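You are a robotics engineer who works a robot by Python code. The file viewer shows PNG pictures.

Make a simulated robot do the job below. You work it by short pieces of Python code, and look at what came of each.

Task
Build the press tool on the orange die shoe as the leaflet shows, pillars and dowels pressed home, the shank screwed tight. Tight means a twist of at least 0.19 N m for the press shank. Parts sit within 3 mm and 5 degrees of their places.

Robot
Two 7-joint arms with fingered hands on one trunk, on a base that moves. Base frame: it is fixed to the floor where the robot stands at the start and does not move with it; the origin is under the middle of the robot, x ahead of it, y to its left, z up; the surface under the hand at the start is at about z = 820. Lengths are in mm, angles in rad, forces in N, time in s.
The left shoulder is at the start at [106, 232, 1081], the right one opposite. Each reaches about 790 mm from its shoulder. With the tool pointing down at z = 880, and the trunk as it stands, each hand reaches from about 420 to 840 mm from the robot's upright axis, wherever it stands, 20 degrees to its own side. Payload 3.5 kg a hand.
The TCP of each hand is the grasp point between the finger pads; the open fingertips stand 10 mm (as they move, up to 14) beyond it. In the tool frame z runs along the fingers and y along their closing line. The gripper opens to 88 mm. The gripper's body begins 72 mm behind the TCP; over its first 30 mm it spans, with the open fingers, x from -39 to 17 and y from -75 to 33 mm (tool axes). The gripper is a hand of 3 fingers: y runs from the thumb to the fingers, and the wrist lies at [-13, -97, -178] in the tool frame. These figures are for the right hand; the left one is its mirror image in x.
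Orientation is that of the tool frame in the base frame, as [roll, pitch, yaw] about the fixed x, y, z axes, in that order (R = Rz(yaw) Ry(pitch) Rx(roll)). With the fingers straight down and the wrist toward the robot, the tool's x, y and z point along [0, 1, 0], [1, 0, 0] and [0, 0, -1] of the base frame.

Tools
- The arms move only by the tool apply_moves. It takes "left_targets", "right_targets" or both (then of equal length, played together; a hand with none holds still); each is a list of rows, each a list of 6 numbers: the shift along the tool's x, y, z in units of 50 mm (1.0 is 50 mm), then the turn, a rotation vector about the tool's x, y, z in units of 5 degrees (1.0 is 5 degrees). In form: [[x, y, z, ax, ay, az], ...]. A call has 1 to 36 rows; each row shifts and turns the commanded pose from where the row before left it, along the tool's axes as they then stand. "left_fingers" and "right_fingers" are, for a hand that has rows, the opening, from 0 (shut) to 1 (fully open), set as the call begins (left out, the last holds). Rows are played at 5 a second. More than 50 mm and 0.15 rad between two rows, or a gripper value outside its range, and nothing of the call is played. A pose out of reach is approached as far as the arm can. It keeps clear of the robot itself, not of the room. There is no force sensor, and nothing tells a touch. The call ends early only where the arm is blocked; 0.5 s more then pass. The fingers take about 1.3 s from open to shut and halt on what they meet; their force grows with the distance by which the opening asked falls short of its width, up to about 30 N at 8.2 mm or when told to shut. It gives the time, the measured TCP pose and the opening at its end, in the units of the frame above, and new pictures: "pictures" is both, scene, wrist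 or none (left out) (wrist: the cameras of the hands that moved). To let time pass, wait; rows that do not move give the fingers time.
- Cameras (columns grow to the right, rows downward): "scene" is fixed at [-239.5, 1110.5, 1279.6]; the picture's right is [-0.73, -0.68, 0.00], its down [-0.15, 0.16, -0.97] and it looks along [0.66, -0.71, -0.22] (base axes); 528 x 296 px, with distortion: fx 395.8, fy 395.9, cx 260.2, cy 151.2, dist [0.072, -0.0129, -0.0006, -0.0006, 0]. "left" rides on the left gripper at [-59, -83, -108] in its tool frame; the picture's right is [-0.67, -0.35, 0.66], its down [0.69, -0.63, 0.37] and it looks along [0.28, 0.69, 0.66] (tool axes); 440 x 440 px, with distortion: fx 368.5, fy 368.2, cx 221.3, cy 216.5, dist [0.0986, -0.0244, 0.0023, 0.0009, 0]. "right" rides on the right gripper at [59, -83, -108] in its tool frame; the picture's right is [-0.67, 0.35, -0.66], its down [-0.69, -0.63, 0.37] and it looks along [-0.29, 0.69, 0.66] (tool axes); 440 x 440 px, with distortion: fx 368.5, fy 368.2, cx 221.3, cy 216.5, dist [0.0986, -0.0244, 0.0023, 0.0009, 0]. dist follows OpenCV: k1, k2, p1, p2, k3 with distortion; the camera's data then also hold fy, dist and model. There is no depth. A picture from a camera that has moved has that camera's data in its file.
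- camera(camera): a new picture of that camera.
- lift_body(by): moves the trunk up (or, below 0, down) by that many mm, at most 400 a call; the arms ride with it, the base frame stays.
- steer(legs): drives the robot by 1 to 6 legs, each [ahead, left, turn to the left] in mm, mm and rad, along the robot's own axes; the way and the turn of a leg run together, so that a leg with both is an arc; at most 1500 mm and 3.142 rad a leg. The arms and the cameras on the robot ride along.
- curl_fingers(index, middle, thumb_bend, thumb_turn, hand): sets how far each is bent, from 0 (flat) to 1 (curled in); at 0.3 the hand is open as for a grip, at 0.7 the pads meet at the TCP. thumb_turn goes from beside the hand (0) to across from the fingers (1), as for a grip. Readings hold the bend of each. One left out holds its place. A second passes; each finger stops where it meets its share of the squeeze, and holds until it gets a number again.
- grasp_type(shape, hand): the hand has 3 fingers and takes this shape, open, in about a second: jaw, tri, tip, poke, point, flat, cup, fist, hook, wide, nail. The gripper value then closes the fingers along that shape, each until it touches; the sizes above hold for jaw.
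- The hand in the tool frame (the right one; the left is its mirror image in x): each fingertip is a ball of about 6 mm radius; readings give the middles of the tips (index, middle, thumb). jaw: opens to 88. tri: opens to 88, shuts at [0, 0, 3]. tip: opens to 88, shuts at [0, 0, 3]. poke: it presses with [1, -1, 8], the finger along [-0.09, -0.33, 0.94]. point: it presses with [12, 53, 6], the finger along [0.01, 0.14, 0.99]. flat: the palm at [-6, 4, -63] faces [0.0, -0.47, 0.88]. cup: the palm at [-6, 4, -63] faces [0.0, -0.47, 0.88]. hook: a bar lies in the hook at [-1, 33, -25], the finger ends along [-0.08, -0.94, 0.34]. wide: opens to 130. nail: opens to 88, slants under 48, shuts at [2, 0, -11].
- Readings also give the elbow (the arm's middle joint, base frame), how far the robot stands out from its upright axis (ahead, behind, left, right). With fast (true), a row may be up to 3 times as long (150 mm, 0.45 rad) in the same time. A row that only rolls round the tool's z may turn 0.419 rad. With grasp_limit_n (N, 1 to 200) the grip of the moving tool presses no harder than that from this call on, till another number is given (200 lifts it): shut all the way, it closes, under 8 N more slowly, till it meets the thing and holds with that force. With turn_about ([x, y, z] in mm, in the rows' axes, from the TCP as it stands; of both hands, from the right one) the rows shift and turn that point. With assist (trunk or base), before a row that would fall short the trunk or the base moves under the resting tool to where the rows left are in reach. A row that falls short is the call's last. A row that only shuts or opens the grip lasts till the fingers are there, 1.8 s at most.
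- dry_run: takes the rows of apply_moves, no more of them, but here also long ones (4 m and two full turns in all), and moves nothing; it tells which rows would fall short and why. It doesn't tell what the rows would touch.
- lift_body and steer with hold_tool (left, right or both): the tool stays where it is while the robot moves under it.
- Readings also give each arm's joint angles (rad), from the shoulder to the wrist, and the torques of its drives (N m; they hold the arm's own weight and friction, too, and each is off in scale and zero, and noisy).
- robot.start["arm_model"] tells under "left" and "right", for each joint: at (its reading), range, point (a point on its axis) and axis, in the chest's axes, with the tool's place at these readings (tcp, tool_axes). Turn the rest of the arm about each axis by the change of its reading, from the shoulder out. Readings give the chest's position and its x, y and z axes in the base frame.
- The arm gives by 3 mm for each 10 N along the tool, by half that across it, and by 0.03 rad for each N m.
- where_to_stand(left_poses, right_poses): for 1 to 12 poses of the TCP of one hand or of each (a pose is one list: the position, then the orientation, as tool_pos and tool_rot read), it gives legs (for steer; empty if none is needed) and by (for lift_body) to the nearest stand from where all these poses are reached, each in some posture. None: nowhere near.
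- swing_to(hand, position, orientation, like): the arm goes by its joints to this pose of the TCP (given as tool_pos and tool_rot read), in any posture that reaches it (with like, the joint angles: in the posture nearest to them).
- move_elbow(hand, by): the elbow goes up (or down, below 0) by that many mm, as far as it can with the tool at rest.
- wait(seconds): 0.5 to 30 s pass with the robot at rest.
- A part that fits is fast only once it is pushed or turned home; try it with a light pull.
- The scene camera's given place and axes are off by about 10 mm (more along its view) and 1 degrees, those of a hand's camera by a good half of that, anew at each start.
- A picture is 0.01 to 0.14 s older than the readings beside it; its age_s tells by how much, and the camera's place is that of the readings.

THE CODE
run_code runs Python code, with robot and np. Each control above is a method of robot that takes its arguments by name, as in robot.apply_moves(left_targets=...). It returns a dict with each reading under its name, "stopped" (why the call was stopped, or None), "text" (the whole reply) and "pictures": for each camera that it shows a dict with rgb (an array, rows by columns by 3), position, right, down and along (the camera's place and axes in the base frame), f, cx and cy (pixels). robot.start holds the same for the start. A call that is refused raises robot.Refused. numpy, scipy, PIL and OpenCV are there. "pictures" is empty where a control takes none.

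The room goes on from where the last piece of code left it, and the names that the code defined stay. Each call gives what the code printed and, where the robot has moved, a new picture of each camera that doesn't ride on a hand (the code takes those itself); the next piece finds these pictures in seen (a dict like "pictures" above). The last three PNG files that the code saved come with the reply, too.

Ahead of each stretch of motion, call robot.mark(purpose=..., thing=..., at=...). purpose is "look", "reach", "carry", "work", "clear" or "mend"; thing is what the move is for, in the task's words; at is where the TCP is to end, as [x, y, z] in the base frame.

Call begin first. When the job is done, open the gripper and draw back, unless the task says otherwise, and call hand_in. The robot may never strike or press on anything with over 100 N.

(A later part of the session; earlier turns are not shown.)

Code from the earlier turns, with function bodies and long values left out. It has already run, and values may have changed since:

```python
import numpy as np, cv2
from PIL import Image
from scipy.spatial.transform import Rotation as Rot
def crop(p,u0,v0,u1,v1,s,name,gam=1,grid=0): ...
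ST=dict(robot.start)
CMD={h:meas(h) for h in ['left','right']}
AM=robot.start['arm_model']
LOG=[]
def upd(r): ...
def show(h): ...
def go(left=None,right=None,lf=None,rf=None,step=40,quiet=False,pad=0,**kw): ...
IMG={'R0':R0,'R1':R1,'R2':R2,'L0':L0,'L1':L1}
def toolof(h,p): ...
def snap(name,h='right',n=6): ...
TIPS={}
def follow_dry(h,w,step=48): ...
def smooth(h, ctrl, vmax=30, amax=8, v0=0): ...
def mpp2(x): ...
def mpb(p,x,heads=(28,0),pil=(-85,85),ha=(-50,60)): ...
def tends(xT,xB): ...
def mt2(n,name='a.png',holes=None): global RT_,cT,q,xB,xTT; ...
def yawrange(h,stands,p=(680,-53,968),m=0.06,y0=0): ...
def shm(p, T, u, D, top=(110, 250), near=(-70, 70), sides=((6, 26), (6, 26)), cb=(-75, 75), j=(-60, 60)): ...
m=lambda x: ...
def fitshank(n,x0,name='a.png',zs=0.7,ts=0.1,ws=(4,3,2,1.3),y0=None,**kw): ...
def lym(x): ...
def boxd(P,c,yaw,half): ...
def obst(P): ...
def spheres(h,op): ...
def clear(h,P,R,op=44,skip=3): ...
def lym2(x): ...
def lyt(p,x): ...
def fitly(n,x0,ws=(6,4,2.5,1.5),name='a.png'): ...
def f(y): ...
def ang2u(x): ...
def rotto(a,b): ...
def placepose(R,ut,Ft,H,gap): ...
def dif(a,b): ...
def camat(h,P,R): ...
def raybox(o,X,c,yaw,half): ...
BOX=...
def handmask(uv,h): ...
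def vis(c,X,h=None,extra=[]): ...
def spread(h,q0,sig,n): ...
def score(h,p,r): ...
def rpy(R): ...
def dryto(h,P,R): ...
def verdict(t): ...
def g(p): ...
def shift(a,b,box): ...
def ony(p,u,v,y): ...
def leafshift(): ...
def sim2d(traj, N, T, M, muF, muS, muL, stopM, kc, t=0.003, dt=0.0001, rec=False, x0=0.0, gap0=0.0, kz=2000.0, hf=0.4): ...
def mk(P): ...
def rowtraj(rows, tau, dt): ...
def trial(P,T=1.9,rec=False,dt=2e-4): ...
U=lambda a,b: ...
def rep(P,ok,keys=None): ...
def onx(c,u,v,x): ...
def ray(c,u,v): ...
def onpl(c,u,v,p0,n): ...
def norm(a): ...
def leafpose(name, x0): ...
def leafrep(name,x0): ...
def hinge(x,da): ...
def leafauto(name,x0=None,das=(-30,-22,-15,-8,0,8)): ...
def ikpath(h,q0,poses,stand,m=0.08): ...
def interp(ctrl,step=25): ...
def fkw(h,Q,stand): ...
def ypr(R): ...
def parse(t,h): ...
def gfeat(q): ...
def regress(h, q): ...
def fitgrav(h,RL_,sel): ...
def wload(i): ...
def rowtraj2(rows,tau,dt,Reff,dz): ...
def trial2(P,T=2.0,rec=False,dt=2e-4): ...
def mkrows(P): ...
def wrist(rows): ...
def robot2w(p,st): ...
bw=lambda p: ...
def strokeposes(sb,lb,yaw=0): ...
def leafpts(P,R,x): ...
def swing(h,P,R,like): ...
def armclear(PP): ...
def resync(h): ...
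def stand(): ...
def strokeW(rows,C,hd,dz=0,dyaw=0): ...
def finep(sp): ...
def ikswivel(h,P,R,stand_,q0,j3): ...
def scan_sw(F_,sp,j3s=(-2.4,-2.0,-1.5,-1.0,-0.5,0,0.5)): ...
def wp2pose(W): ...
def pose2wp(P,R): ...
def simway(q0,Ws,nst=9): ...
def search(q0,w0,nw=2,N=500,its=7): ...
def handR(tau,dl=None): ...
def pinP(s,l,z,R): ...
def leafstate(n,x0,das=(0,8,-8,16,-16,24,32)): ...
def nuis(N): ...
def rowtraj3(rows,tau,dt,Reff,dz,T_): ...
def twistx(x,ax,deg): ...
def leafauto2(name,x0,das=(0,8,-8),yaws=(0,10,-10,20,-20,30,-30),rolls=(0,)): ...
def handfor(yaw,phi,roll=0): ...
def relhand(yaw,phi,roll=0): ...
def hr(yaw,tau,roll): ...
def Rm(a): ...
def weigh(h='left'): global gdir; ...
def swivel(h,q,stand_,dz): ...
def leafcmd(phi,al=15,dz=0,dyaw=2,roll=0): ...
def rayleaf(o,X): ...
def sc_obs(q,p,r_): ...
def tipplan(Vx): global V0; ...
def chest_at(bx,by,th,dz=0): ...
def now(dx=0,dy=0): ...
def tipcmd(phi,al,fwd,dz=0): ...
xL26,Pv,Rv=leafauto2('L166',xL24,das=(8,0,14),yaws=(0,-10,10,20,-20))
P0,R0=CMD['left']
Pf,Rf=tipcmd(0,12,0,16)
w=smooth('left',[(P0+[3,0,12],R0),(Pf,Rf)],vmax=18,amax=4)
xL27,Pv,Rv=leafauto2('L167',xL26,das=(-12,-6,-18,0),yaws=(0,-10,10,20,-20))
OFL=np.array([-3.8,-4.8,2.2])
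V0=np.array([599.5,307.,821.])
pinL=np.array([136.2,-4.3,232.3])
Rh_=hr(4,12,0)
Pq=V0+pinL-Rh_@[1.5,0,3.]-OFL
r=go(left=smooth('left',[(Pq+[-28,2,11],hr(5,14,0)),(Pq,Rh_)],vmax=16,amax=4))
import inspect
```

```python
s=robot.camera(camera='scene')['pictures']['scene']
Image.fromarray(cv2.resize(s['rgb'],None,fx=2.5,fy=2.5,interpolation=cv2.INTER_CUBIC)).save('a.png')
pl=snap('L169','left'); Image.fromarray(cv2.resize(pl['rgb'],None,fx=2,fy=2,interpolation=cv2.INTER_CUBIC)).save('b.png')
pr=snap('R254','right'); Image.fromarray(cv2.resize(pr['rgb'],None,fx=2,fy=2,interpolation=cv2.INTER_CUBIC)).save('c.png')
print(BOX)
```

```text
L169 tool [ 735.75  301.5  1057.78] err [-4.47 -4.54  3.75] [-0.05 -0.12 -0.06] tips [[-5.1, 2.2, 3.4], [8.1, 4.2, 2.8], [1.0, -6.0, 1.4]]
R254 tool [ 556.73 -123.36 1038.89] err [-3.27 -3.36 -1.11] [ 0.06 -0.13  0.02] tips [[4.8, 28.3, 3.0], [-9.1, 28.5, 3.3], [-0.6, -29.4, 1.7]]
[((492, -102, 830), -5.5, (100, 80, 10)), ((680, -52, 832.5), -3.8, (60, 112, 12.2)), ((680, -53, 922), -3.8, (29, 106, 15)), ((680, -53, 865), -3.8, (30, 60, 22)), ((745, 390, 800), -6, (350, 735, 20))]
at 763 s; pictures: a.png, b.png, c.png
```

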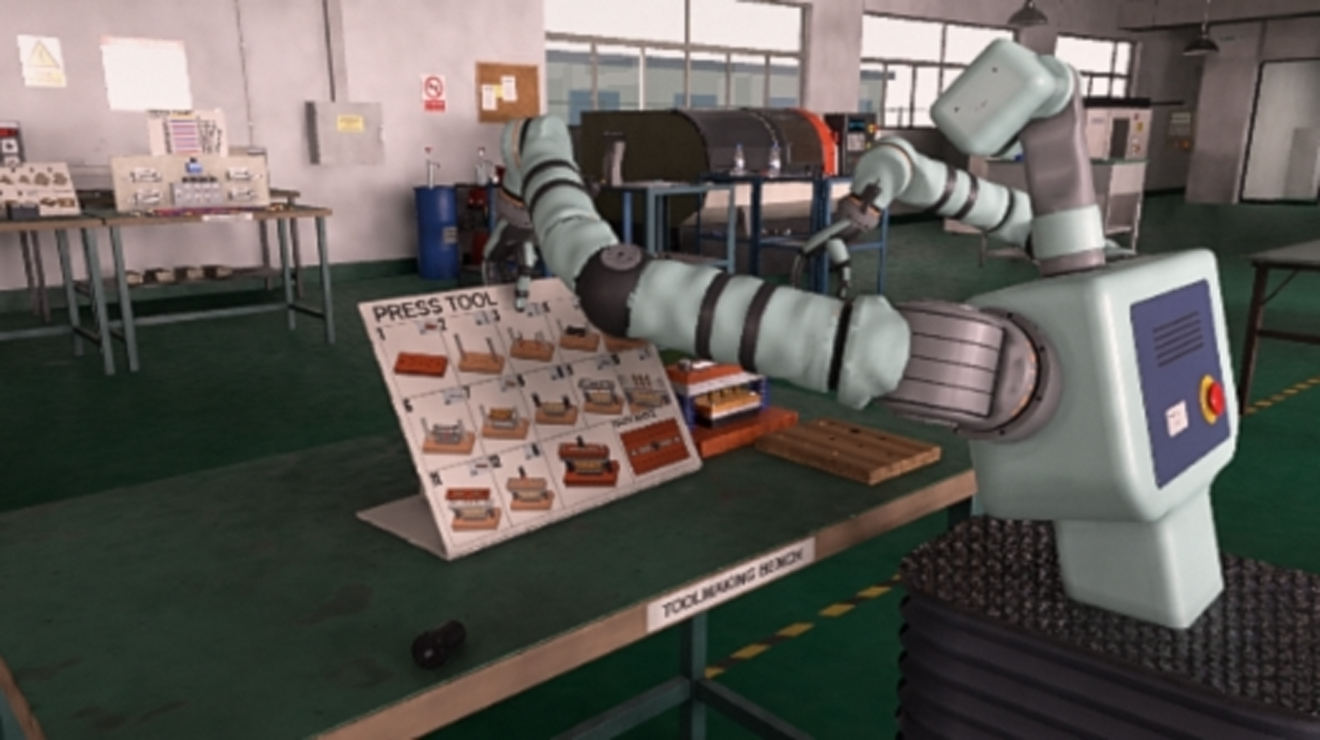

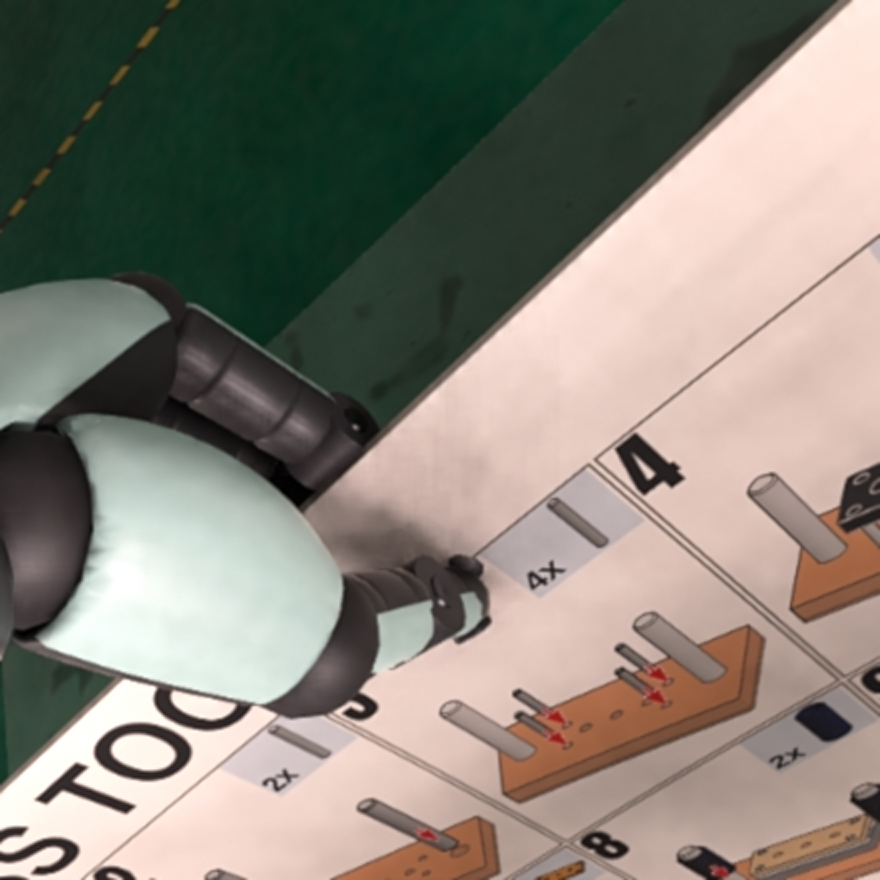

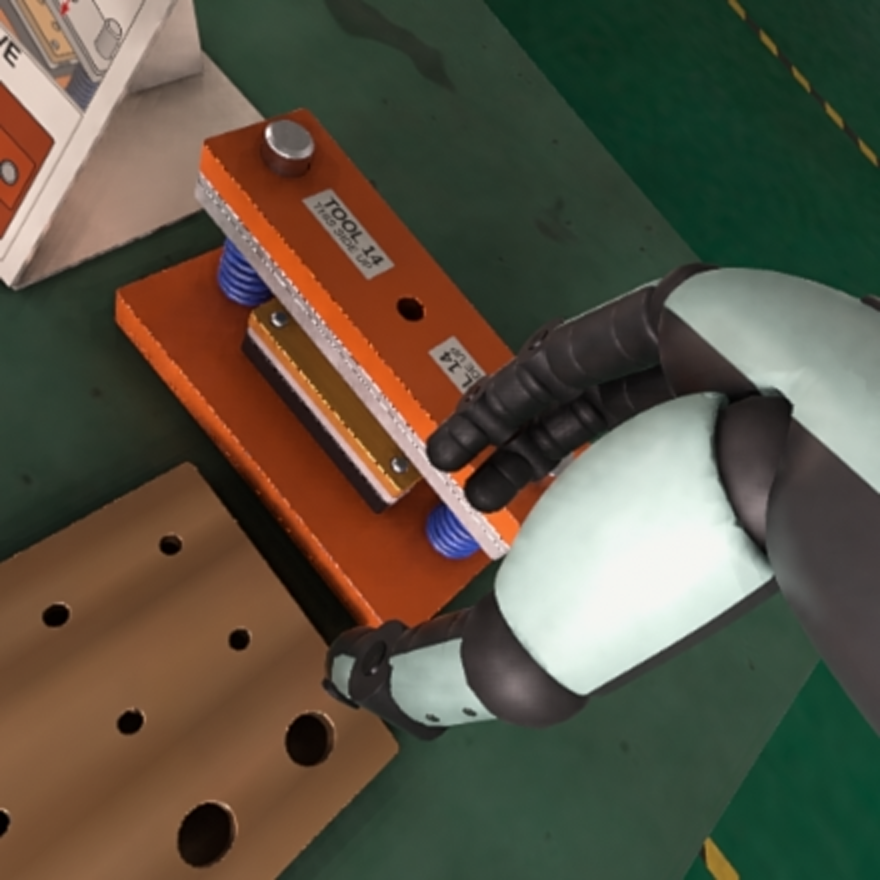

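```python
def pl_(t):
    d={}
    for l in t.split('\n'):
        if ': ' in l:
            k,v=l.split(': ',1)
            try: d[k]=eval(v)
            except: d[k]=v
    return d
for i in range(300,352):
    d=pl_(LOG[i])
    try:
        print(i,d['t'],d['left_tool_pos'],np.round(ypr(Rm(d['left_tool_rot']))),d['left_shape'],d['left_gripper_width'],d['left_fingertips'])
    except Exception as e: print(i,e)
```

```text
300 562.9 [682.4, -28.2, 973.3] [-4. -1. -2.] jaw 8.1 [[-4.9, 9.2, 4.1], [9.1, 11.3, 3.6], [-1.1, -12.5, 2.7]]
301 564.4 [681.9, -29.3, 953.5] [-4. -1. -2.] jaw 8.1 [[-4.9, 9.2, 4.1], [9.1, 11.3, 3.6], [-1.1, -12.5, 2.7]]
302 565.4 [681.4, -28.1, 943.2] [-4. -1. -2.] jaw 8.1 [[-4.9, 9.2, 4.1], [9.1, 11.3, 3.6], [-1.1, -12.5, 2.7]]
303 566.7 [682.4, -28.3, 931.7] [-4. -1. -2.] jaw 8.1 [[-4.9, 9.2, 4.1], [9.1, 11.3, 3.6], [-1.1, -12.5, 2.7]]
304 567.9 [682.4, -28.3, 931.8] [-4. -1. -2.] jaw 24.4 [[-5.2, 19.1, 4.2], [9.0, 19.4, 2.9], [0.5, -20.1, 3.0]]
305 568.6 [677.2, -30.9, 962.5] [-4. -0.  0.] jaw 25.2 [[-5.2, 19.1, 4.2], [9.0, 19.4, 2.9], [0.5, -20.1, 3.0]]
306 570.7 [519.3, -49.9, 876.5] [-4. -0.  0.] jaw 25.2 [[-5.2, 19.1, 4.2], [9.0, 19.4, 2.9], [0.5, -20.1, 3.0]]
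307 571.1 [519.3, -51.0, 873.5] [-4. -0.  0.] jaw 25.2 [[-5.2, 19.1, 4.2], [9.0, 19.4, 2.9], [0.5, -20.1, 3.0]]
308 572.2 [519.2, -50.9, 873.7] [-4. -0.  0.] jaw 10.5 [[-4.6, 9.8, 3.1], [9.1, 12.1, 3.0], [-0.1, -12.0, 2.7]]
309 574.9 [680.7, -55.9, 977.0] [-4. -0.  0.] jaw 9.0 [[-4.6, 9.8, 3.1], [9.9, 11.9, 2.9], [-0.1, -12.0, 2.7]]
310 576.1 [678.1, -57.4, 972.0] [-4.  1. -1.] jaw 8.0 [[-5.3, 8.5, 3.2], [9.5, 12.4, 4.0], [-0.1, -12.0, 2.7]]
311 577.4 [679.4, -58.0, 950.8] [-4.  0.  0.] jaw 11.7 [[-5.3, 8.5, 3.2], [8.6, 11.9, 3.0], [-0.7, -12.1, 2.1]]
312 578.7 [679.7, -59.0, 942.9] [-4.  0.  0.] jaw 8.0 [[-4.8, 8.6, 4.8], [8.6, 11.9, 3.0], [0.2, -11.5, 2.3]]
313 579.4 [681.6, -59.4, 934.8] [-4.  0.  0.] jaw 7.8 [[-4.9, 9.0, 3.3], [8.6, 11.9, 3.0], [-0.2, -12.5, 3.5]]
314 580.8 [681.6, -59.3, 934.8] [-4.  0.  0.] jaw 23.3 [[-4.7, 19.0, 2.5], [9.6, 18.3, 3.2], [0.6, -20.5, 3.3]]
315 581.7 [676.0, -57.6, 960.1] [-4.  0.  0.] jaw 23.3 [[-4.7, 19.0, 2.5], [9.6, 18.3, 3.2], [0.6, -20.5, 3.3]]
316 582.9 [663.3, -30.5, 933.1] [-4. -0.  0.] jaw 23.4 [[-4.7, 19.0, 2.5], [9.6, 18.3, 3.2], [0.6, -20.5, 3.3]]
317 584.6 [663.7, -34.9, 932.0] [-4.  0.  0.] jaw 23.4 [[-4.7, 19.0, 2.5], [9.6, 18.3, 3.2], [0.6, -20.5, 3.3]]
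318 587.1 [467.8, -47.5, 874.6] [-4.  0.  0.] jaw 23.4 [[-4.7, 19.0, 2.5], [9.6, 18.3, 3.2], [0.6, -20.5, 3.3]]
319 587.6 [470.1, -44.7, 874.5] [-4.  0.  0.] jaw 23.4 [[-4.7, 19.0, 2.5], [9.6, 18.3, 3.2], [0.6, -20.5, 3.3]]
320 588.9 [470.1, -45.0, 874.5] [-4.  0.  0.] jaw 12.6 [[-4.7, 9.9, 3.2], [8.7, 12.1, 2.9], [-0.4, -10.0, 2.0]]
321 591.8 [677.5, -85.4, 976.6] [-4.  0.  0.] jaw 10.1 [[-4.7, 9.9, 3.2], [10.1, 12.3, 3.1], [0.0, -8.9, 2.3]]
322 592.7 [677.1, -83.9, 970.6] [-4. -0.  0.] jaw 9.6 [[-4.7, 11.7, 3.3], [10.1, 12.3, 3.1], [-1.2, -11.0, 2.7]]
323 594.4 [676.8, -84.3, 942.6] [-4. -0.  0.] jaw 10.8 [[-5.0, 9.8, 3.0], [10.1, 12.3, 3.1], [-0.6, -8.3, 2.0]]
324 595.3 [674.9, -82.8, 931.9] [-4. -0.  0.] jaw 10.9 [[-5.0, 9.8, 3.0], [9.0, 11.4, 3.2], [-1.2, -9.1, 2.0]]
325 596.7 [675.1, -82.4, 931.8] [-4.  0.  0.] jaw 26.7 [[-5.4, 19.2, 2.4], [8.8, 19.8, 3.5], [0.6, -17.8, 2.7]]
326 597.9 [671.5, -82.0, 963.9] [-4.  0.  0.] jaw 27.3 [[-5.4, 19.2, 2.4], [8.8, 19.8, 3.5], [0.2, -19.7, 2.1]]
327 600.1 [659.1, -63.3, 932.9] [-4.  0.  0.] jaw 27.4 [[-5.4, 19.2, 2.4], [8.8, 19.8, 3.5], [0.2, -19.7, 2.1]]
328 603.2 [559.3, 134.1, 1011.8] [-25.  -0.  -0.] jaw 47.1 [[-4.2, 29.6, 3.0], [8.8, 29.8, 2.9], [0.6, -31.2, 2.1]]
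329 604.7 [559.2, 134.1, 1011.8] [-25.  -0.  -0.] jaw 47.1 [[-4.2, 29.6, 3.0], [8.8, 29.8, 2.9], [0.6, -31.2, 2.1]]
330 605.3 [559.2, 134.1, 1011.8] [-25.  -0.  -0.] jaw 47.1 [[-4.2, 29.6, 3.0], [8.8, 29.8, 2.9], [0.6, -31.2, 2.1]]
331 607.6 [559.2, 134.2, 1011.8] [-25.  -0.  -0.] jaw 47.1 [[-4.2, 29.6, 3.0], [8.8, 29.8, 2.9], [0.6, -31.2, 2.1]]
332 610.8 [560.0, 135.3, 1009.7] [-25.  -0.  -0.] jaw 47.1 [[-4.2, 29.6, 3.0], [8.8, 29.8, 2.9], [0.6, -31.2, 2.1]]
333 612.0 [559.8, 135.5, 1009.6] [-25.  -0.  -0.] jaw 47.1 [[-4.2, 29.6, 3.0], [8.8, 29.8, 2.9], [0.6, -31.2, 2.1]]
334 613.4 [558.0, 135.1, 1010.9] [-25.  -0.  -0.] jaw 47.1 [[-4.2, 29.6, 3.0], [8.8, 29.8, 2.9], [0.6, -31.2, 2.1]]
335 613.9 [557.7, 135.3, 1010.9] [-25.  -0.  -0.] jaw 47.1 [[-4.2, 29.6, 3.0], [8.8, 29.8, 2.9], [0.6, -31.2, 2.1]]
336 615.4 [557.8, 135.2, 1010.8] [-25.  -0.  -0.] jaw 47.1 [[-4.2, 29.6, 3.0], [8.8, 29.8, 2.9], [0.6, -31.2, 2.1]]
337 616.8 [557.9, 135.2, 1010.8] [-25.  -0.  -0.] jaw 47.1 [[-4.2, 29.6, 3.0], [8.8, 29.8, 2.9], [0.6, -31.2, 2.1]]
338 620.4 [452.6, -147.2, 923.9] [-20.   0.   0.] jaw 44.1 [[-5.2, 27.5, 2.7], [9.7, 27.2, 3.5], [0.2, -28.7, 2.7]]
339 621.4 [458.6, -150.1, 876.2] [-20.  -0.   0.] jaw 44.1 [[-5.2, 27.5, 2.7], [9.7, 27.2, 3.5], [0.2, -28.7, 2.7]]
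340 621.9 [456.7, -149.3, 876.0] [-20.  -0.   0.] jaw 44.1 [[-5.2, 27.5, 2.7], [9.7, 27.2, 3.5], [0.2, -28.7, 2.7]]
341 623.4 [456.6, -149.2, 875.9] [-20.  -0.   0.] jaw 20.4 [[-5.7, 15.2, 3.2], [8.6, 15.4, 2.4], [-0.5, -15.2, 1.5]]
342 626.5 [593.6, 3.0, 1018.4] [25.  0. -0.] jaw 18.9 [[-5.0, 14.5, 2.8], [9.5, 15.2, 2.4], [0.3, -16.3, 2.6]]
343 630.6 [572.5, 69.4, 876.2] [-41.  -0. -15.] jaw 38.8 [[-4.8, 25.5, 3.4], [9.3, 26.1, 2.9], [0.3, -26.1, 3.1]]
344 631.7 [574.6, 72.6, 836.0] [-40.  -0. -15.] jaw 38.8 [[-4.8, 25.5, 3.4], [9.3, 26.1, 2.9], [0.3, -26.1, 3.1]]
345 633.4 [574.8, 72.5, 835.7] [-40.  -0. -15.] jaw 16.7 [[-11.2, 13.4, 3.2], [7.1, 17.6, 4.2], [0.9, -15.1, 2.2]]
346 634.6 [573.0, 72.7, 849.0] [-40.  -0. -15.] jaw 16.5 [[-1.3, 15.9, 3.8], [9.0, 12.6, 1.8], [-6.3, -14.5, 1.8]]
347 638.5 [518.2, -149.7, 892.3] [-66.  16.  52.] jaw 0.0 [[-4.8, -1.3, 2.2], [9.3, 3.5, 3.1], [2.0, 3.2, 0.6]]
348 645.3 [616.1, -25.3, 1022.6] [35.  0.  0.] jaw 0.0 [[-5.0, -4.2, 0.4], [10.5, 1.3, 2.9], [1.2, 9.0, -2.5]]
349 650.5 [616.0, -25.5, 1022.6] [35.  0. -0.] jaw 0.0 [[-5.0, -4.2, 0.4], [10.5, 1.3, 2.9], [1.2, 9.0, -2.5]]
350 654.6 [615.9, -25.5, 1022.7] [35.  0. -0.] jaw 0.0 [[-5.0, -4.2, 0.4], [10.5, 1.3, 2.9], [1.2, 9.0, -2.5]]
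351 657.6 [699.6, 122.6, 1035.3] [ 20. -25.   0.] jaw 6.2 [[-4.6, -1.4, -2.0], [10.2, 4.1, 1.7], [1.2, 8.0, -3.8]]
at 763 s; pictures: none, as the robot has not moved
```

```python
for n in ['L122','L123','L124','L125','L126','L127','L128','L129','L130','L131','L132','L133','L134','L135','L136','L137','L138','L139']:
    P_,R_=toolof('left',IMG[n]); print(n,P_.round(1),np.round(ypr(R_)),TIPS[n].tolist())
```

```text
L122 [ 558.8  135.5 1009.6] [-25.  -0.  -0.] [[-4.2, 29.6, 3.0], [8.8, 29.8, 2.9], [0.6, -31.2, 2.1]]
L123 [ 558.6  135.7 1009.6] [-25.  -0.  -0.] [[-4.2, 29.6, 3.0], [8.8, 29.8, 2.9], [0.6, -31.2, 2.1]]
L124 [ 559.4  133.5 1010.9] [-25.  -0.  -0.] [[-4.2, 29.6, 3.0], [8.8, 29.8, 2.9], [0.6, -31.2, 2.1]]
L125 [ 452.3 -146.8  923. ] [-20.   0.   0.] [[-5.2, 27.5, 2.7], [9.7, 27.2, 3.5], [0.2, -28.7, 2.7]]
L126 [ 457.3 -148.9  877.3] [-20.   0.   0.] [[-5.2, 27.5, 2.7], [9.7, 27.2, 3.5], [0.2, -28.7, 2.7]]
L127 [ 456.1 -149.   875.9] [-20.  -0.   0.] [[-5.7, 15.2, 3.2], [8.6, 15.4, 2.4], [-0.5, -15.2, 1.5]]
L128 [ 593.8    1.8 1017.8] [25.  0. -0.] [[-5.0, 14.5, 2.8], [9.5, 15.2, 2.4], [0.3, -16.3, 2.6]]
L129 [ 593.5    1.7 1017.9] [25.  0. -0.] [[-5.0, 14.5, 2.8], [9.5, 15.2, 2.4], [0.3, -16.3, 2.6]]
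L130 [ 593.5    1.7 1017.9] [25.  0. -0.] [[-5.0, 14.5, 2.8], [9.5, 15.2, 2.4], [0.3, -16.3, 2.6]]
L131 [571.8  68.3 874.8] [-41.  -0. -15.] [[-4.8, 25.5, 3.4], [9.3, 26.1, 2.9], [0.3, -26.1, 3.1]]
L132 [574.6  73.2 834.7] [-40.  -0. -15.] [[-4.8, 25.5, 3.4], [9.3, 26.1, 2.9], [0.3, -26.1, 3.1]]
L133 [574.8  73.2 834.4] [-40.  -0. -15.] [[-11.2, 13.4, 3.2], [7.1, 17.6, 4.2], [0.9, -15.1, 2.2]]
L134 [571.2  72.  849.6] [-40.  -0. -15.] [[-1.3, 15.9, 3.8], [9.0, 12.6, 1.8], [-6.3, -14.5, 1.8]]
L135 [571.2  72.  849.6] [-40.  -0. -15.] [[-1.3, 15.9, 3.8], [9.0, 12.6, 1.8], [-6.3, -14.5, 1.8]]
L136 [ 518.4 -147.8  892.7] [-66.  16.  52.] [[-4.8, -1.3, 2.2], [9.3, 3.5, 3.1], [2.0, 3.2, 0.6]]
L137 [ 518.4 -147.8  892.8] [-66.  16.  52.] [[-4.8, -1.3, 2.2], [9.3, 3.5, 3.1], [2.0, 3.2, 0.6]]
L138 [ 518.4 -147.8  892.8] [-66.  16.  52.] [[-4.8, -1.3, 2.2], [9.3, 3.5, 3.1], [2.0, 3.2, 0.6]]
L139 [ 614.9  -26.  1022. ] [35.  0.  0.] [[-5.0, -4.2, 0.4], [10.5, 1.3, 2.9], [1.2, 9.0, -2.5]]
at 763 s; pictures: none, as the robot has not moved
```

```python
def mont(ns,box,s,name,gam=.55,cols=3):
    ims=[crop(IMG[n],*box,s,None,gam=gam) for n in ns]
    for im,n in zip(ims,ns): cv2.putText(im,n,(5,18),0,0.6,(255,255,0),2)
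    while len(ims)%cols: ims.append(np.zeros_like(ims[0]))
    Image.fromarray(np.vstack([np.hstack(ims[i:i+cols]) for i in range(0,len(ims),cols)])).save(name)
mont(['L126','L127','L128','L129','L130','L131'],(130,200,330,400),2.6,'a.png')
mont(['L132','L133','L134','L135'],(140,210,320,390),4,'b.png',cols=2)
```

```text
at 763 s; pictures: a.png, b.png
```

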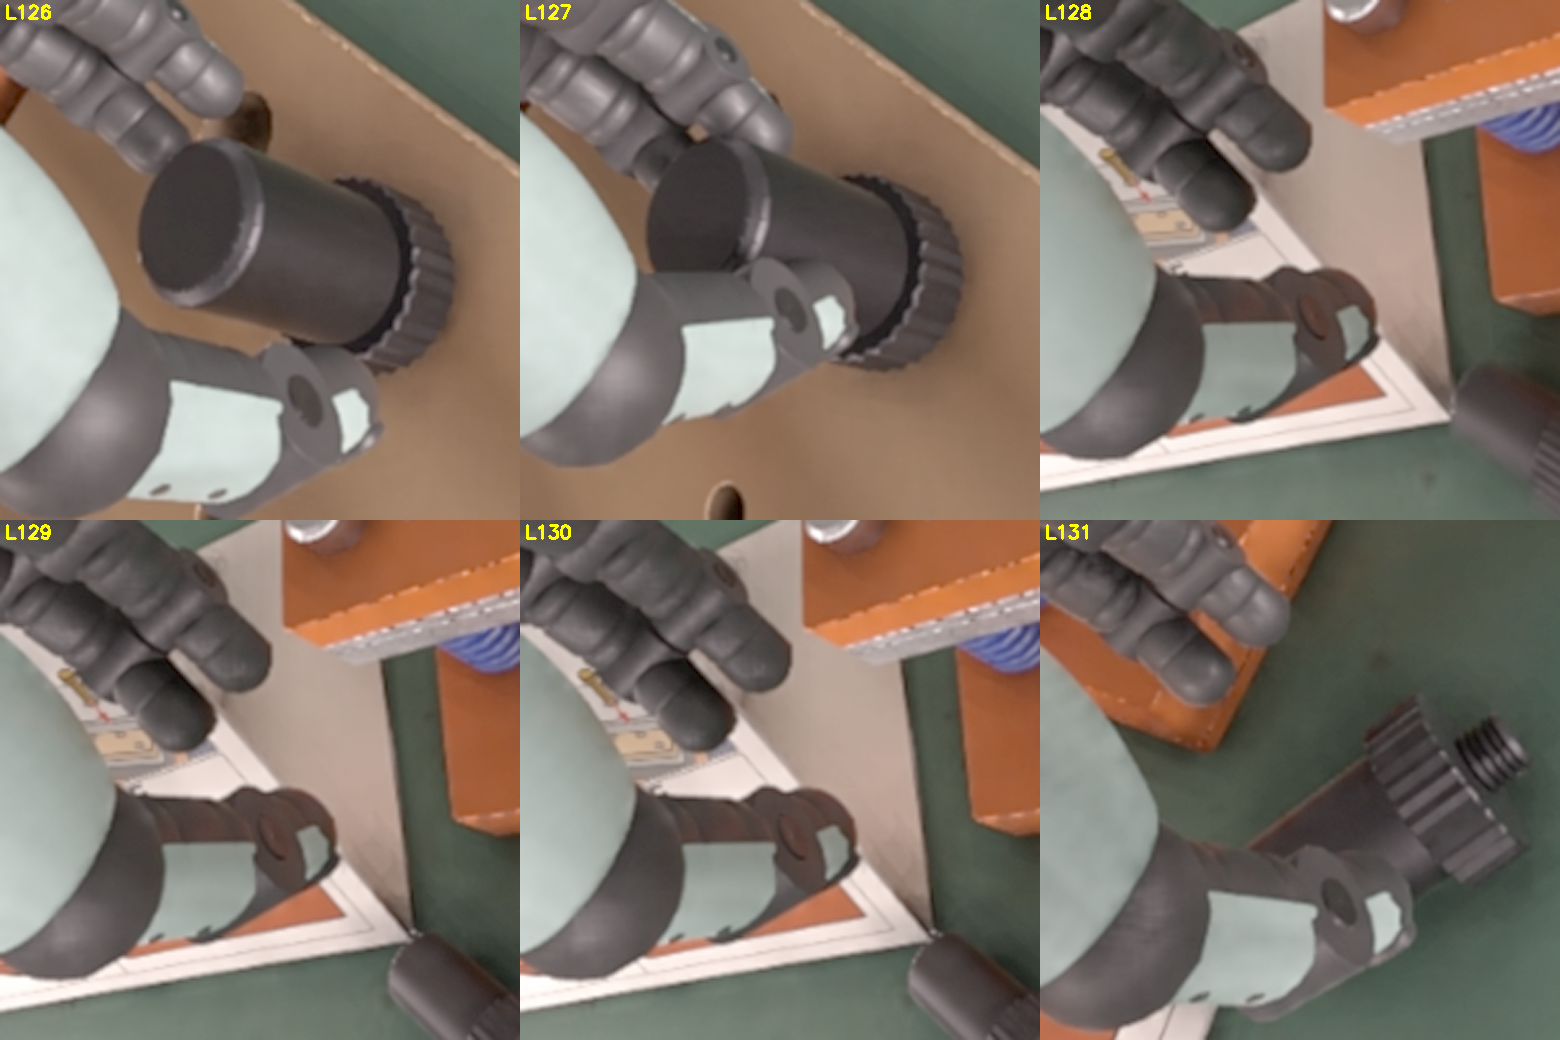

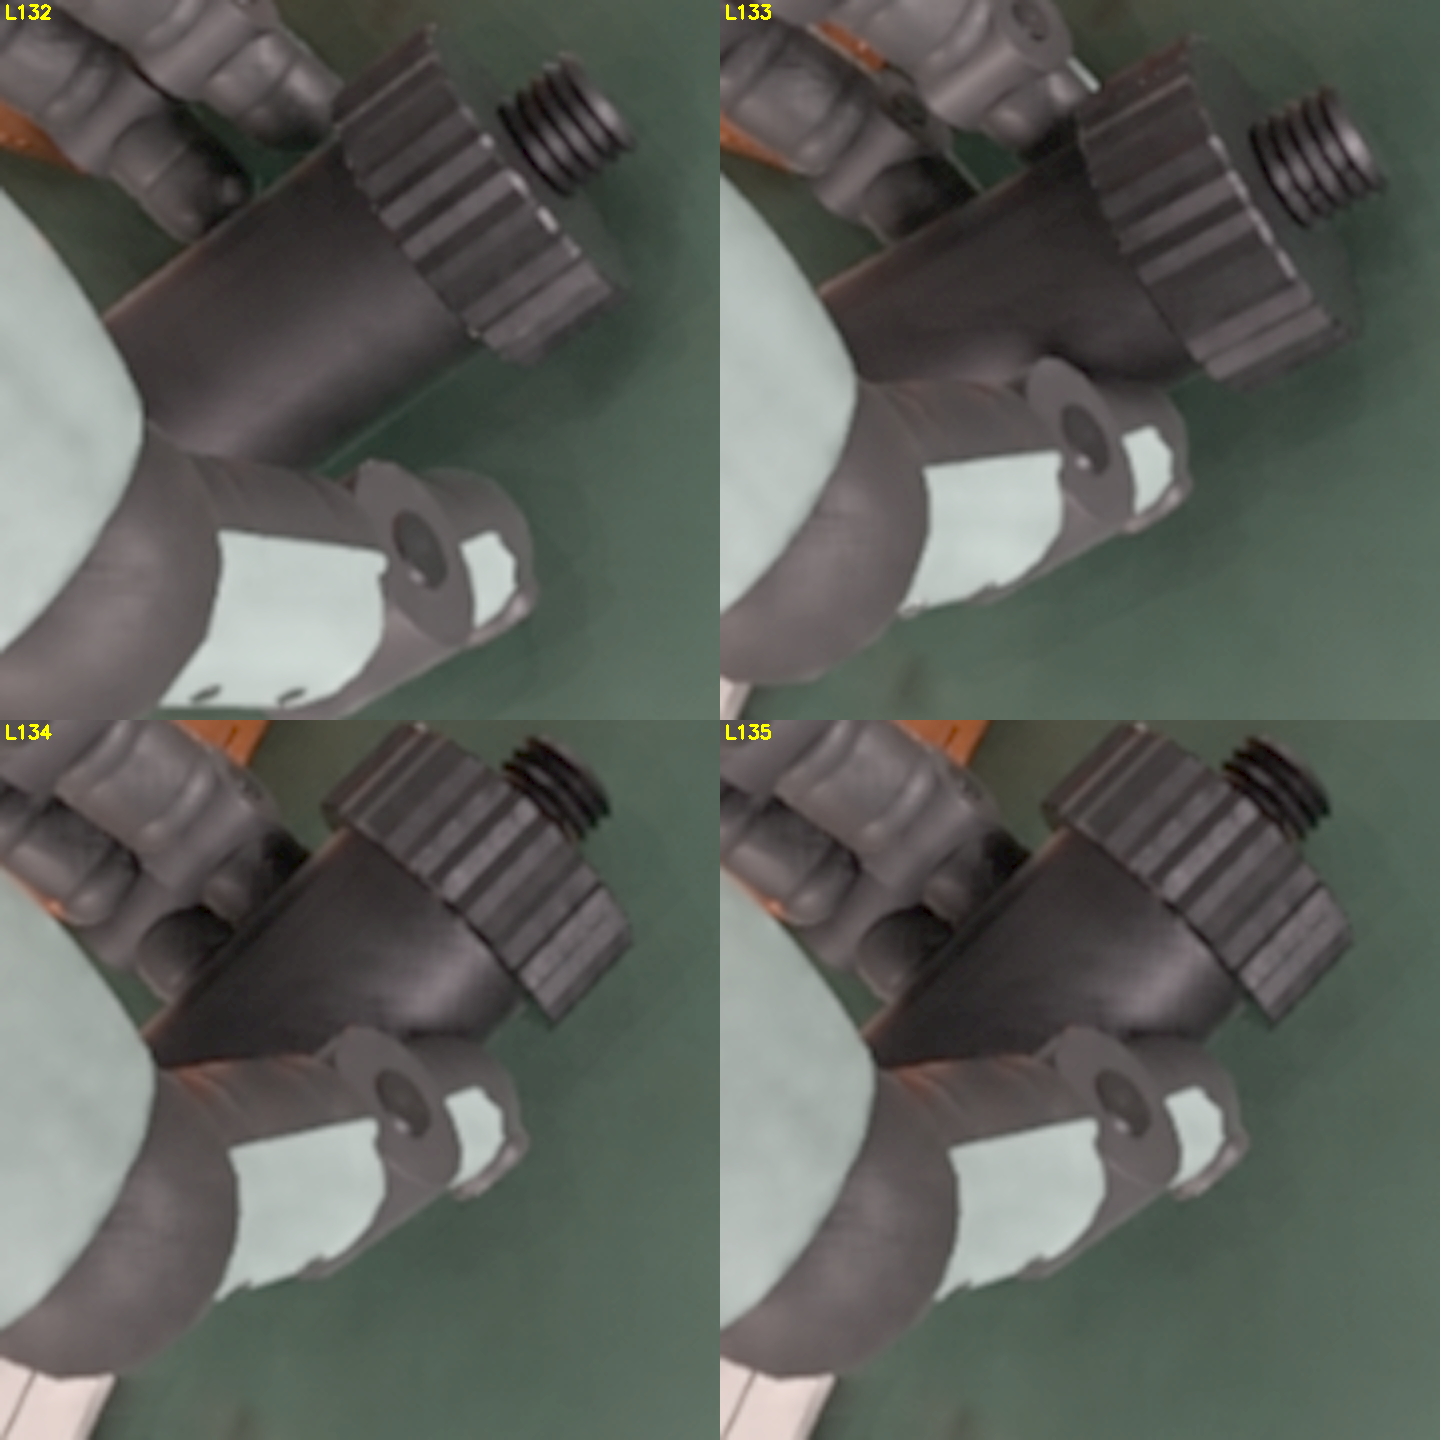

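```python
q0=np.array(ST['left_joint angles']); print(np.array(AM['left']['range']).T)
def dense(ctrl,start,step=20):
    out=[]; cur=start
    for P,R in ctrl:
        P=np.array(P,float); rv=Rot.from_matrix(R@cur[1].T).as_rotvec(); n=int(max(np.linalg.norm(P-cur[0])/step,np.linalg.norm(rv)/0.08,1))+1
        out+=[(cur[0]+(P-cur[0])*k/n,Rot.from_rotvec(rv*k/n).as_matrix()@cur[1]) for k in range(1,n+1)]; cur=(P,R)
    return out
def chain(h,q,ctrl,start,st,pr=True):
    cur=start; res=[]
    for c in ctrl:
        o=ikpath(h,q,dense([c],cur),st); q=o[-1][0]; cur=(np.array(c[0],float),c[1]); e=max(a[1] for a in o); res.append((q,e,o[-1][2]))
        if pr: print(np.round(c[0]),np.round(ypr(c[1])),'q',q.round(2),'e',round(e,1),'elb',o[-1][2][3].round())
    return res
c1=[((748,308,1085),hr(4,6,0)),((750,315,1115),hr(4,0,0)),((660,380,1120),hr(10,0,8)),((480,590,950),hr(23,0,35)),((441,646,900),hr(23,0,45)),((441,646,834),hr(23,0,45))]
r=chain('left',q0,c1,CMD['left'],now())
c2=[((470,620,850),hr(23,0,30)),((540,500,890),hr(10,0,-50)),((530,200,900),hr(10,0,-50)),((560,0,990),hr(10,0,-50)),((680,-53,985),hr(10,0,-50))]
r2=chain('left',r[-1][0],c2,c1[-1],now())
```

```text
[[-1.15 -0.4  -2.57  0.03 -2.86 -2.86 -3.  ]
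 [ 2.97  2.57  2.57  2.51  2.86  2.86  3.  ]]
[ 748  308 1085] [ 4.  6. -0.] q [ 1.81  0.87 -0.76  0.98  1.75 -2.    1.14] e 0.0 elb [ 437.  408. 1131.]
[ 750  315 1115] [4. 0. 0.] q [ 1.82  0.92 -0.74  1.05  1.7  -1.95  1.13] e 0.0 elb [ 431.  418. 1138.]
[ 660  380 1120] [10.  0.  8.] q [ 1.75  1.24 -0.78  1.51  1.93 -2.2   1.45] e 0.0 elb [ 374.  499. 1143.]
[480 590 950] [23.  0. 35.] q [ 1.08  2.04 -0.95  2.19  1.48 -1.64  1.42] e 0.0 elb [ 172.  578. 1177.]
[441 646 900] [23.  0. 45.] q [ 0.94  2.09 -1.12  2.21  1.15 -1.51  1.47] e 0.0 elb [ 163.  576. 1183.]
[441 646 834] [23.  0. 45.] q [ 0.86  1.95 -1.2   2.16  0.99 -1.53  1.61] e 0.0 elb [ 189.  587. 1147.]
[470 620 850] [23.  0. 30.] q [ 0.92  2.01 -1.15  2.13  1.11 -1.26  1.51] e 0.0 elb [ 179.  583. 1164.]
[540 500 890] [ 10.   0. -50.] q [ 2.36  2.17 -2.49  1.82  2.78 -0.6  -0.02] e 27.6 elb [ 135.  592. 1114.]
[530 200 900] [ 10.   0. -50.] q [ 2.21  1.45 -2.37  2.42  2.78  0.64 -0.18] e 22.7 elb [ 319.  527. 1189.]
[560   0 990] [ 10.   0. -50.] q [ 2.71  0.59 -2.49  2.14  2.78  0.7   0.69] e 36.7 elb [ 359.  281. 1311.]
[680 -53 985] [ 10.   0. -50.] q [ 2.55  0.38 -2.49  1.52  2.78  0.24  1.04] e 35.3 elb [ 393.  224. 1263.]
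at 763 s; pictures: none, as the robot has not moved
```

```python
qp=r[-1][0]
for yw in (-40,-20,0,20,40,60,80):
    print('--- yaw',yw)
    c2=[((470,620,860),hr(23,0,30)),((520,300,880),hr(yw,0,0)),((540,0,960),hr(yw,0,-30)),((680,-53,985),hr(yw,0,-50))]
    r2=chain('left',qp,c2,c1[-1],now())
```

```text
--- yaw -40
[470 620 860] [23.  0. 30.] q [ 0.94  2.03 -1.14  2.14  1.14 -1.27  1.48] e 0.0 elb [ 175.  581. 1168.]
[520 300 880] [-40.   0.   0.] q [ 1.16  1.66 -0.97  2.25  1.67 -0.9   0.56] e 0.0 elb [ 261.  580. 1106.]
[540   0 960] [-40.   0. -30.] q [ 1.6   0.82 -1.04  1.84  1.79 -1.1   1.15] e 0.0 elb [ 443.  408. 1060.]
[680 -53 985] [-40.   0. -50.] q [ 1.67  0.37 -0.83  0.78  2.29 -1.26  0.52] e 0.0 elb [ 463.  277. 1043.]
--- yaw -20
[470 620 860] [23.  0. 30.] q [ 0.94  2.03 -1.14  2.14  1.14 -1.27  1.48] e 0.0 elb [ 175.  581. 1168.]
[520 300 880] [-20.   0.   0.] q [ 1.17  1.62 -0.95  2.35  1.42 -1.13  1.21] e 0.0 elb [ 269.  577. 1100.]
[540   0 960] [-20.   0. -30.] q [ 1.56  0.79 -0.99  2.    1.47 -1.32  1.79] e 0.0 elb [ 443.  405. 1047.]
[680 -53 985] [-20.   0. -50.] q [ 1.54  0.5  -0.83  1.25  1.7  -1.    1.14] e 0.0 elb [ 458.  327. 1016.]
--- yaw 0
[470 620 860] [23.  0. 30.] q [ 0.94  2.03 -1.14  2.14  1.14 -1.27  1.48] e 0.0 elb [ 175.  581. 1168.]
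[520 300 880] [0. 0. 0.] q [ 1.21  1.52 -0.95  2.41  1.4  -1.52  1.77] e 0.0 elb [ 294.  568. 1084.]
[540   0 960] [  0.   0. -30.] q [ 1.58  0.71 -1.01  2.09  1.38 -1.7   2.37] e 0.0 elb [ 451.  380. 1045.]
[680 -53 985] [  0.   0. -50.] q [ 1.5   0.51 -0.85  1.5   1.17 -1.11  1.87] e 0.0 elb [ 455.  334. 1005.]
--- yaw 20
[470 620 860] [23.  0. 30.] q [ 0.94  2.03 -1.14  2.14  1.14 -1.27  1.48] e 0.0 elb [ 175.  581. 1168.]
[520 300 880] [20.  0.  0.] q [ 1.29  1.39 -1.    2.4   1.55 -1.95  2.32] e 0.0 elb [ 328.  549. 1071.]
[540   0 960] [ 20.   0. -30.] q [ 1.38  0.36 -0.78  2.07  1.51 -2.54  2.92] e 1.1 elb [443. 305. 958.]
[680 -53 985] [ 20.   0. -50.] q [ 1.39  0.3  -0.68  1.59  0.84 -1.58  2.3 ] e 0.0 elb [443. 286. 958.]
--- yaw 40
[470 620 860] [23.  0. 30.] q [ 0.94  2.03 -1.14  2.14  1.14 -1.27  1.48] e 0.0 elb [ 175.  581. 1168.]
[520 300 880] [40.  0.  0.] q [ 1.43  1.28 -1.13  2.35  1.84 -2.32  2.89] e 0.0 elb [ 361.  524. 1074.]
[540   0 960] [ 40.   0. -30.] q [ 2.89  0.26 -2.31  1.84  2.01 -0.82  2.92] e 78.5 elb [ 307.  174. 1323.]
[680 -53 985] [ 40.  -0. -50.] q [ 2.69  0.11 -2.49  1.35  1.9  -0.59  2.92] e 41.5 elb [ 351.  143. 1266.]
--- yaw 60
[470 620 860] [23.  0. 30.] q [ 0.94  2.03 -1.14  2.14  1.14 -1.27  1.48] e 0.0 elb [ 175.  581. 1168.]
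[520 300 880] [60.  0.  0.] q [ 2.57  0.92 -2.49  2.2   1.89 -1.35  2.92] e 66.9 elb [ 369.  384. 1281.]
[540   0 960] [ 60.   0. -30.] q [ 2.89  0.06 -2.39  1.59  2.5  -1.03  2.92] e 95.2 elb [ 298.  121. 1295.]
[680 -53 985] [ 60.   0. -50.] q [ 2.64 -0.03 -2.49  1.06  2.35 -1.02  2.92] e 57.9 elb [ 349.  110. 1234.]
--- yaw 80
[470 620 860] [23.  0. 30.] q [ 0.94  2.03 -1.14  2.14  1.14 -1.27  1.48] e 0.0 elb [ 175.  581. 1168.]
[520 300 880] [80.  0.  0.] q [ 2.54  0.84 -2.49  1.98  2.25 -1.42  2.92] e 35.7 elb [ 382.  363. 1276.]
[540   0 960] [ 80.   0. -30.] q [ 2.89 -0.02 -2.49  1.48  2.78 -1.17  2.92] e 74.7 elb [ 294.  105. 1282.]
[680 -53 985] [ 80.   0. -50.] q [ 2.43 -0.16 -2.49  0.55  2.58 -1.5   2.92] e 97.1 elb [ 373.   94. 1165.]
at 763 s; pictures: none, as the robot has not moved
```

```python
def sweep(h,q,P,yw0,roll,st,tau=0):
    out=[]
    for sg in (1,-1):
        qq=q.copy(); last=yw0
        for k in range(1,30):
            yw=yw0+sg*5*k; o=ikpath(h,qq,[(P,hr(yw,tau,roll))],st)[0]
            if o[1]>1 or abs(o[0]-qq).max()>0.5: break
            qq=o[0]; last=yw
        out.append(last)
    return out
for b in [(52,68,-.5),(70,0,0),(92,-40,0),(92,-90,0),(92,-130,0),(92,-90,10),(92,-90,-10)]:
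    st=(*b,'now'); print('== stand',b)
    ra=chain('left',q0,c1[:3],CMD['left'],now(),pr=False); qa=ra[-1][0]; Pa,Ra,_=fkw('left',qa,st)
    rb=chain('left',qa,c1[3:],(Pa[0],Ra[0]),st,pr=False); print('pick',rb[-1][0].round(2),round(max(a[1] for a in rb),1),rb[-1][2][3].round())
    c2=[((470,620,860),hr(23,0,30)),((520,300,880),hr(-20,0,0)),((560,60,980),hr(-10,0,-40)),((680,-53,985),hr(0,0,-50))]
    rc=chain('left',rb[-1][0],c2,c1[-1],st,pr=False); print('set',rc[-1][0].round(2),[round(a[1],1) for a in rc],rc[-1][2][3].round())
    print('lean range',sweep('left',rc[-1][0],(680,-53,968),0,-50,st))
    rd=chain('left',rc[-1][0],[((680,-53,1000),hr(0,0,0)),((680,-53,970),hr(0,0,0))],c2[-1],st,pr=False)
    print('top range',sweep('left',rd[-1][0],(680,-53,968),0,0,st),rd[-1][0].round(2))
for yw in (40,20,0,-10,-20,-30,-40): print(yw,clear('left',np.array([680,-53,966.]),hr(yw,0,-50),op=44,skip=3))
```

```text
== stand (52, 68, -0.5)
pick [ 0.86  1.94 -1.2   2.16  0.99 -1.53  1.61] 0.0 [ 189.  587. 1147.]
set [ 1.56  0.56 -0.95  1.5   1.19 -1.03  1.9 ] [np.float64(0.0), np.float64(0.0), np.float64(0.0), np.float64(0.0)] [ 457.  341. 1024.]
lean range [65, -45]
top range [30, -80] [ 1.97  0.24 -1.22  1.    1.58 -1.72  1.73]
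== stand (70, 0, 0)
pick [ 0.84  2.02 -1.29  2.01  0.84 -1.21  1.48] 0.0 [ 187.  516. 1164.]
set [ 1.52  0.78 -0.98  1.71  1.25 -0.98  1.92] [np.float64(0.0), np.float64(0.0), np.float64(0.0), np.float64(0.0)] [ 456.  343. 1035.]
lean range [75, -55]
top range [65, -105] [ 1.97  0.51 -1.32  1.37  1.66 -1.71  1.84]
== stand (92, -40, 0)
pick [ 0.89  2.08 -1.44  1.94  0.74 -1.02  1.44] 0.0 [ 197.  473. 1172.]
set [ 1.48  0.94 -0.99  1.86  1.27 -0.94  1.94] [np.float64(0.0), np.float64(0.0), np.float64(0.0), np.float64(0.0)] [ 457.  346. 1045.]
lean range [80, -65]
top range [75, -125] [ 1.97  0.67 -1.35  1.6   1.69 -1.71  1.92]
== stand (92, -90, 0)
pick [ 0.88  2.05 -1.47  1.74  0.71 -0.83  1.33] 0.0 [ 202.  426. 1165.]
set [ 1.45  1.1  -1.    1.9   1.37 -0.84  1.81] [np.float64(0.0), np.float64(0.0), np.float64(0.0), np.float64(0.0)] [ 431.  333. 1058.]
lean range [90, -65]
top range [75, -135] [ 1.94  0.83 -1.36  1.71  1.68 -1.67  1.87]
== stand (92, -130, 0)
pick [ 0.85  2.   -1.47  1.57  0.71 -0.68  1.22] 0.0 [ 209.  389. 1155.]
set [ 1.47  1.23 -1.07  1.92  1.47 -0.71  1.68] [np.float64(0.0), np.float64(0.0), np.float64(0.0), np.float64(0.0)] [ 408.  319. 1079.]
lean range [95, -65]
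top range [80, -130] [ 1.94  0.95 -1.4   1.79  1.68 -1.59  1.81]
== stand (92, -90, 10)
pick [ 0.69  1.8  -0.95  1.68  0.86 -1.05  1.08] 0.0 [ 151.  455. 1110.]
set [ 1.49  0.77 -0.93  1.7   1.42 -0.94  1.65] [np.float64(0.0), np.float64(0.0), np.float64(0.0), np.float64(0.0)] [ 412.  313. 1026.]
lean range [80, -50]
top range [80, -105] [ 1.95  0.55 -1.29  1.49  1.64 -1.65  1.73]
== stand (92, -90, -10)
pick [ 1.39  2.25 -2.12  1.72  0.56 -0.72  1.35] 0.0 [ 220.  401. 1171.]
set [ 1.29  1.4  -0.9   2.07  1.33 -0.78  1.91] [np.float64(0.0), np.float64(0.0), np.float64(0.0), np.float64(0.0)] [ 441.  341. 1076.]
lean range [95, -75]
top range [80, -130] [ 1.82  1.09 -1.26  1.91  1.71 -1.79  1.99]
40 (11, 'tool', 4)
20 (11, 'tool', 4)
0 (12, 'tool', 4)
-10 (14, 'tool', 4)
-20 (14, 'tool', 4)
-30 (13, 'leaflet', 16)
-40 (-11, 'leaflet', 17)
at 763 s; pictures: none, as the robot has not moved
```

```python
ctrl=[((749,308,1086),hr(4,6,0)),((749,314,1116),hr(4,0,0)),((690,360,1128),hr(8,0,4)),((560,520,1060),hr(16,0,18))]
w=smooth('left',ctrl,vmax=36,amax=8)
# clearance of the hand to the top edge of the leaflet
n_=np.array([-0.870,0,0.492]); t_=np.array([0.492,0,0.870])
for P_,R_,_ in w:
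    S=spheres('left',40); W_=P_+np.array([-4,-4.7,2.3])+S[:,:3]@R_.T; Q_=W_-np.array([599,96,821.]); a_=Q_@t_; c_=Q_@n_
    d_=np.hypot(np.maximum(a_-305,0),np.maximum(np.abs(c_+1)-1.5,0))-S[:,3]; print(P_.round(),d_.min().round(1),d_.argmin(),end=' | ')
print(follow_dry('left',w))
```

```text
[ 743.  306. 1061.] 14.5 2 | [ 748.  307. 1076.] 15.6 1 | [ 749.  310. 1100.] 16.2 1 | [ 746.  318. 1119.] 30.9 1 | [ 718.  339. 1126.] 33.1 0 | [ 687.  363. 1128.] 50.0 0 | [ 664.  386. 1126.] 67.1 0 | [ 641.  409. 1121.] 82.0 3 | [ 620.  434. 1113.] 95.9 3 | [ 600.  459. 1100.] 107.4 3 | [ 583.  483. 1087.] 115.0 3 | [ 571.  501. 1074.] 119.1 3 | [ 564.  514. 1065.] 120.9 3 | [ 560.  520. 1060.] 121.5 3 | (14, 'every row is in reach\nleft fingertips at the last pose, as now bent (base frame): [[561.0, 513.0, 1057.0], [559.0, 527.0, 1062.0], [552.0, 516.0, 1061.0]]')
at 763 s; pictures: scene
```

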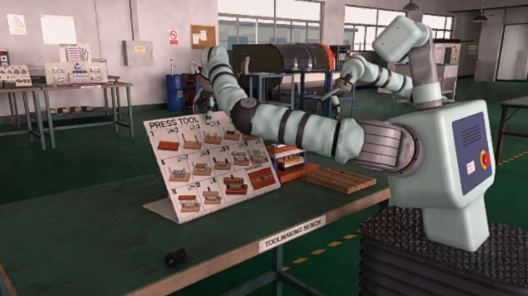

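```python
robot.mark(purpose='clear',thing='leaflet',at=[560,520,1060])
r=go(left=[(CMD['left'][0],CMD['left'][1],60)],lf=0.5,grasp_limit_n=15)
r=go(left=w)
s=robot.camera(camera='scene')['pictures']['scene']
Image.fromarray(cv2.resize(s['rgb'],None,fx=2.5,fy=2.5,interpolation=cv2.INTER_CUBIC)).save('a.png')
pl=snap('L170','left'); Image.fromarray(cv2.resize(pl['rgb'],None,fx=2,fy=2,interpolation=cv2.INTER_CUBIC)).save('b.png')
```

```text
left t 765.0 pos [ 738.3  302.2 1056.9] err [-1.93 -3.85  2.87] deg [-0.03 -0.34  0.02] w 43.9 q [ 1.78  0.87 -0.78  1.01  1.85 -2.08  1.22]
["left joints allow a turn about the tool's z of: [0.873, -1.047]"]
left t 768.5 pos [ 558.2  515.8 1062.3] err [-1.8 -4.2  2.3] deg [-0.22 -0.1  -0.36] w 43.9 q [ 1.38  1.8  -0.72  1.91  1.9  -1.9   1.28]
["left joints allow a turn about the tool's z of: [1.571, -1.047]"]
L170 tool [ 557.53  516.43 1062.31] err [-2.47 -3.57  2.31] [-0.14 -0.07 -0.39] tips [[-4.9, 27.7, 2.8], [8.2, 28.2, 3.0], [0.0, -29.0, 1.7]]
at 769 s; pictures: scene, a.png, b.png
```

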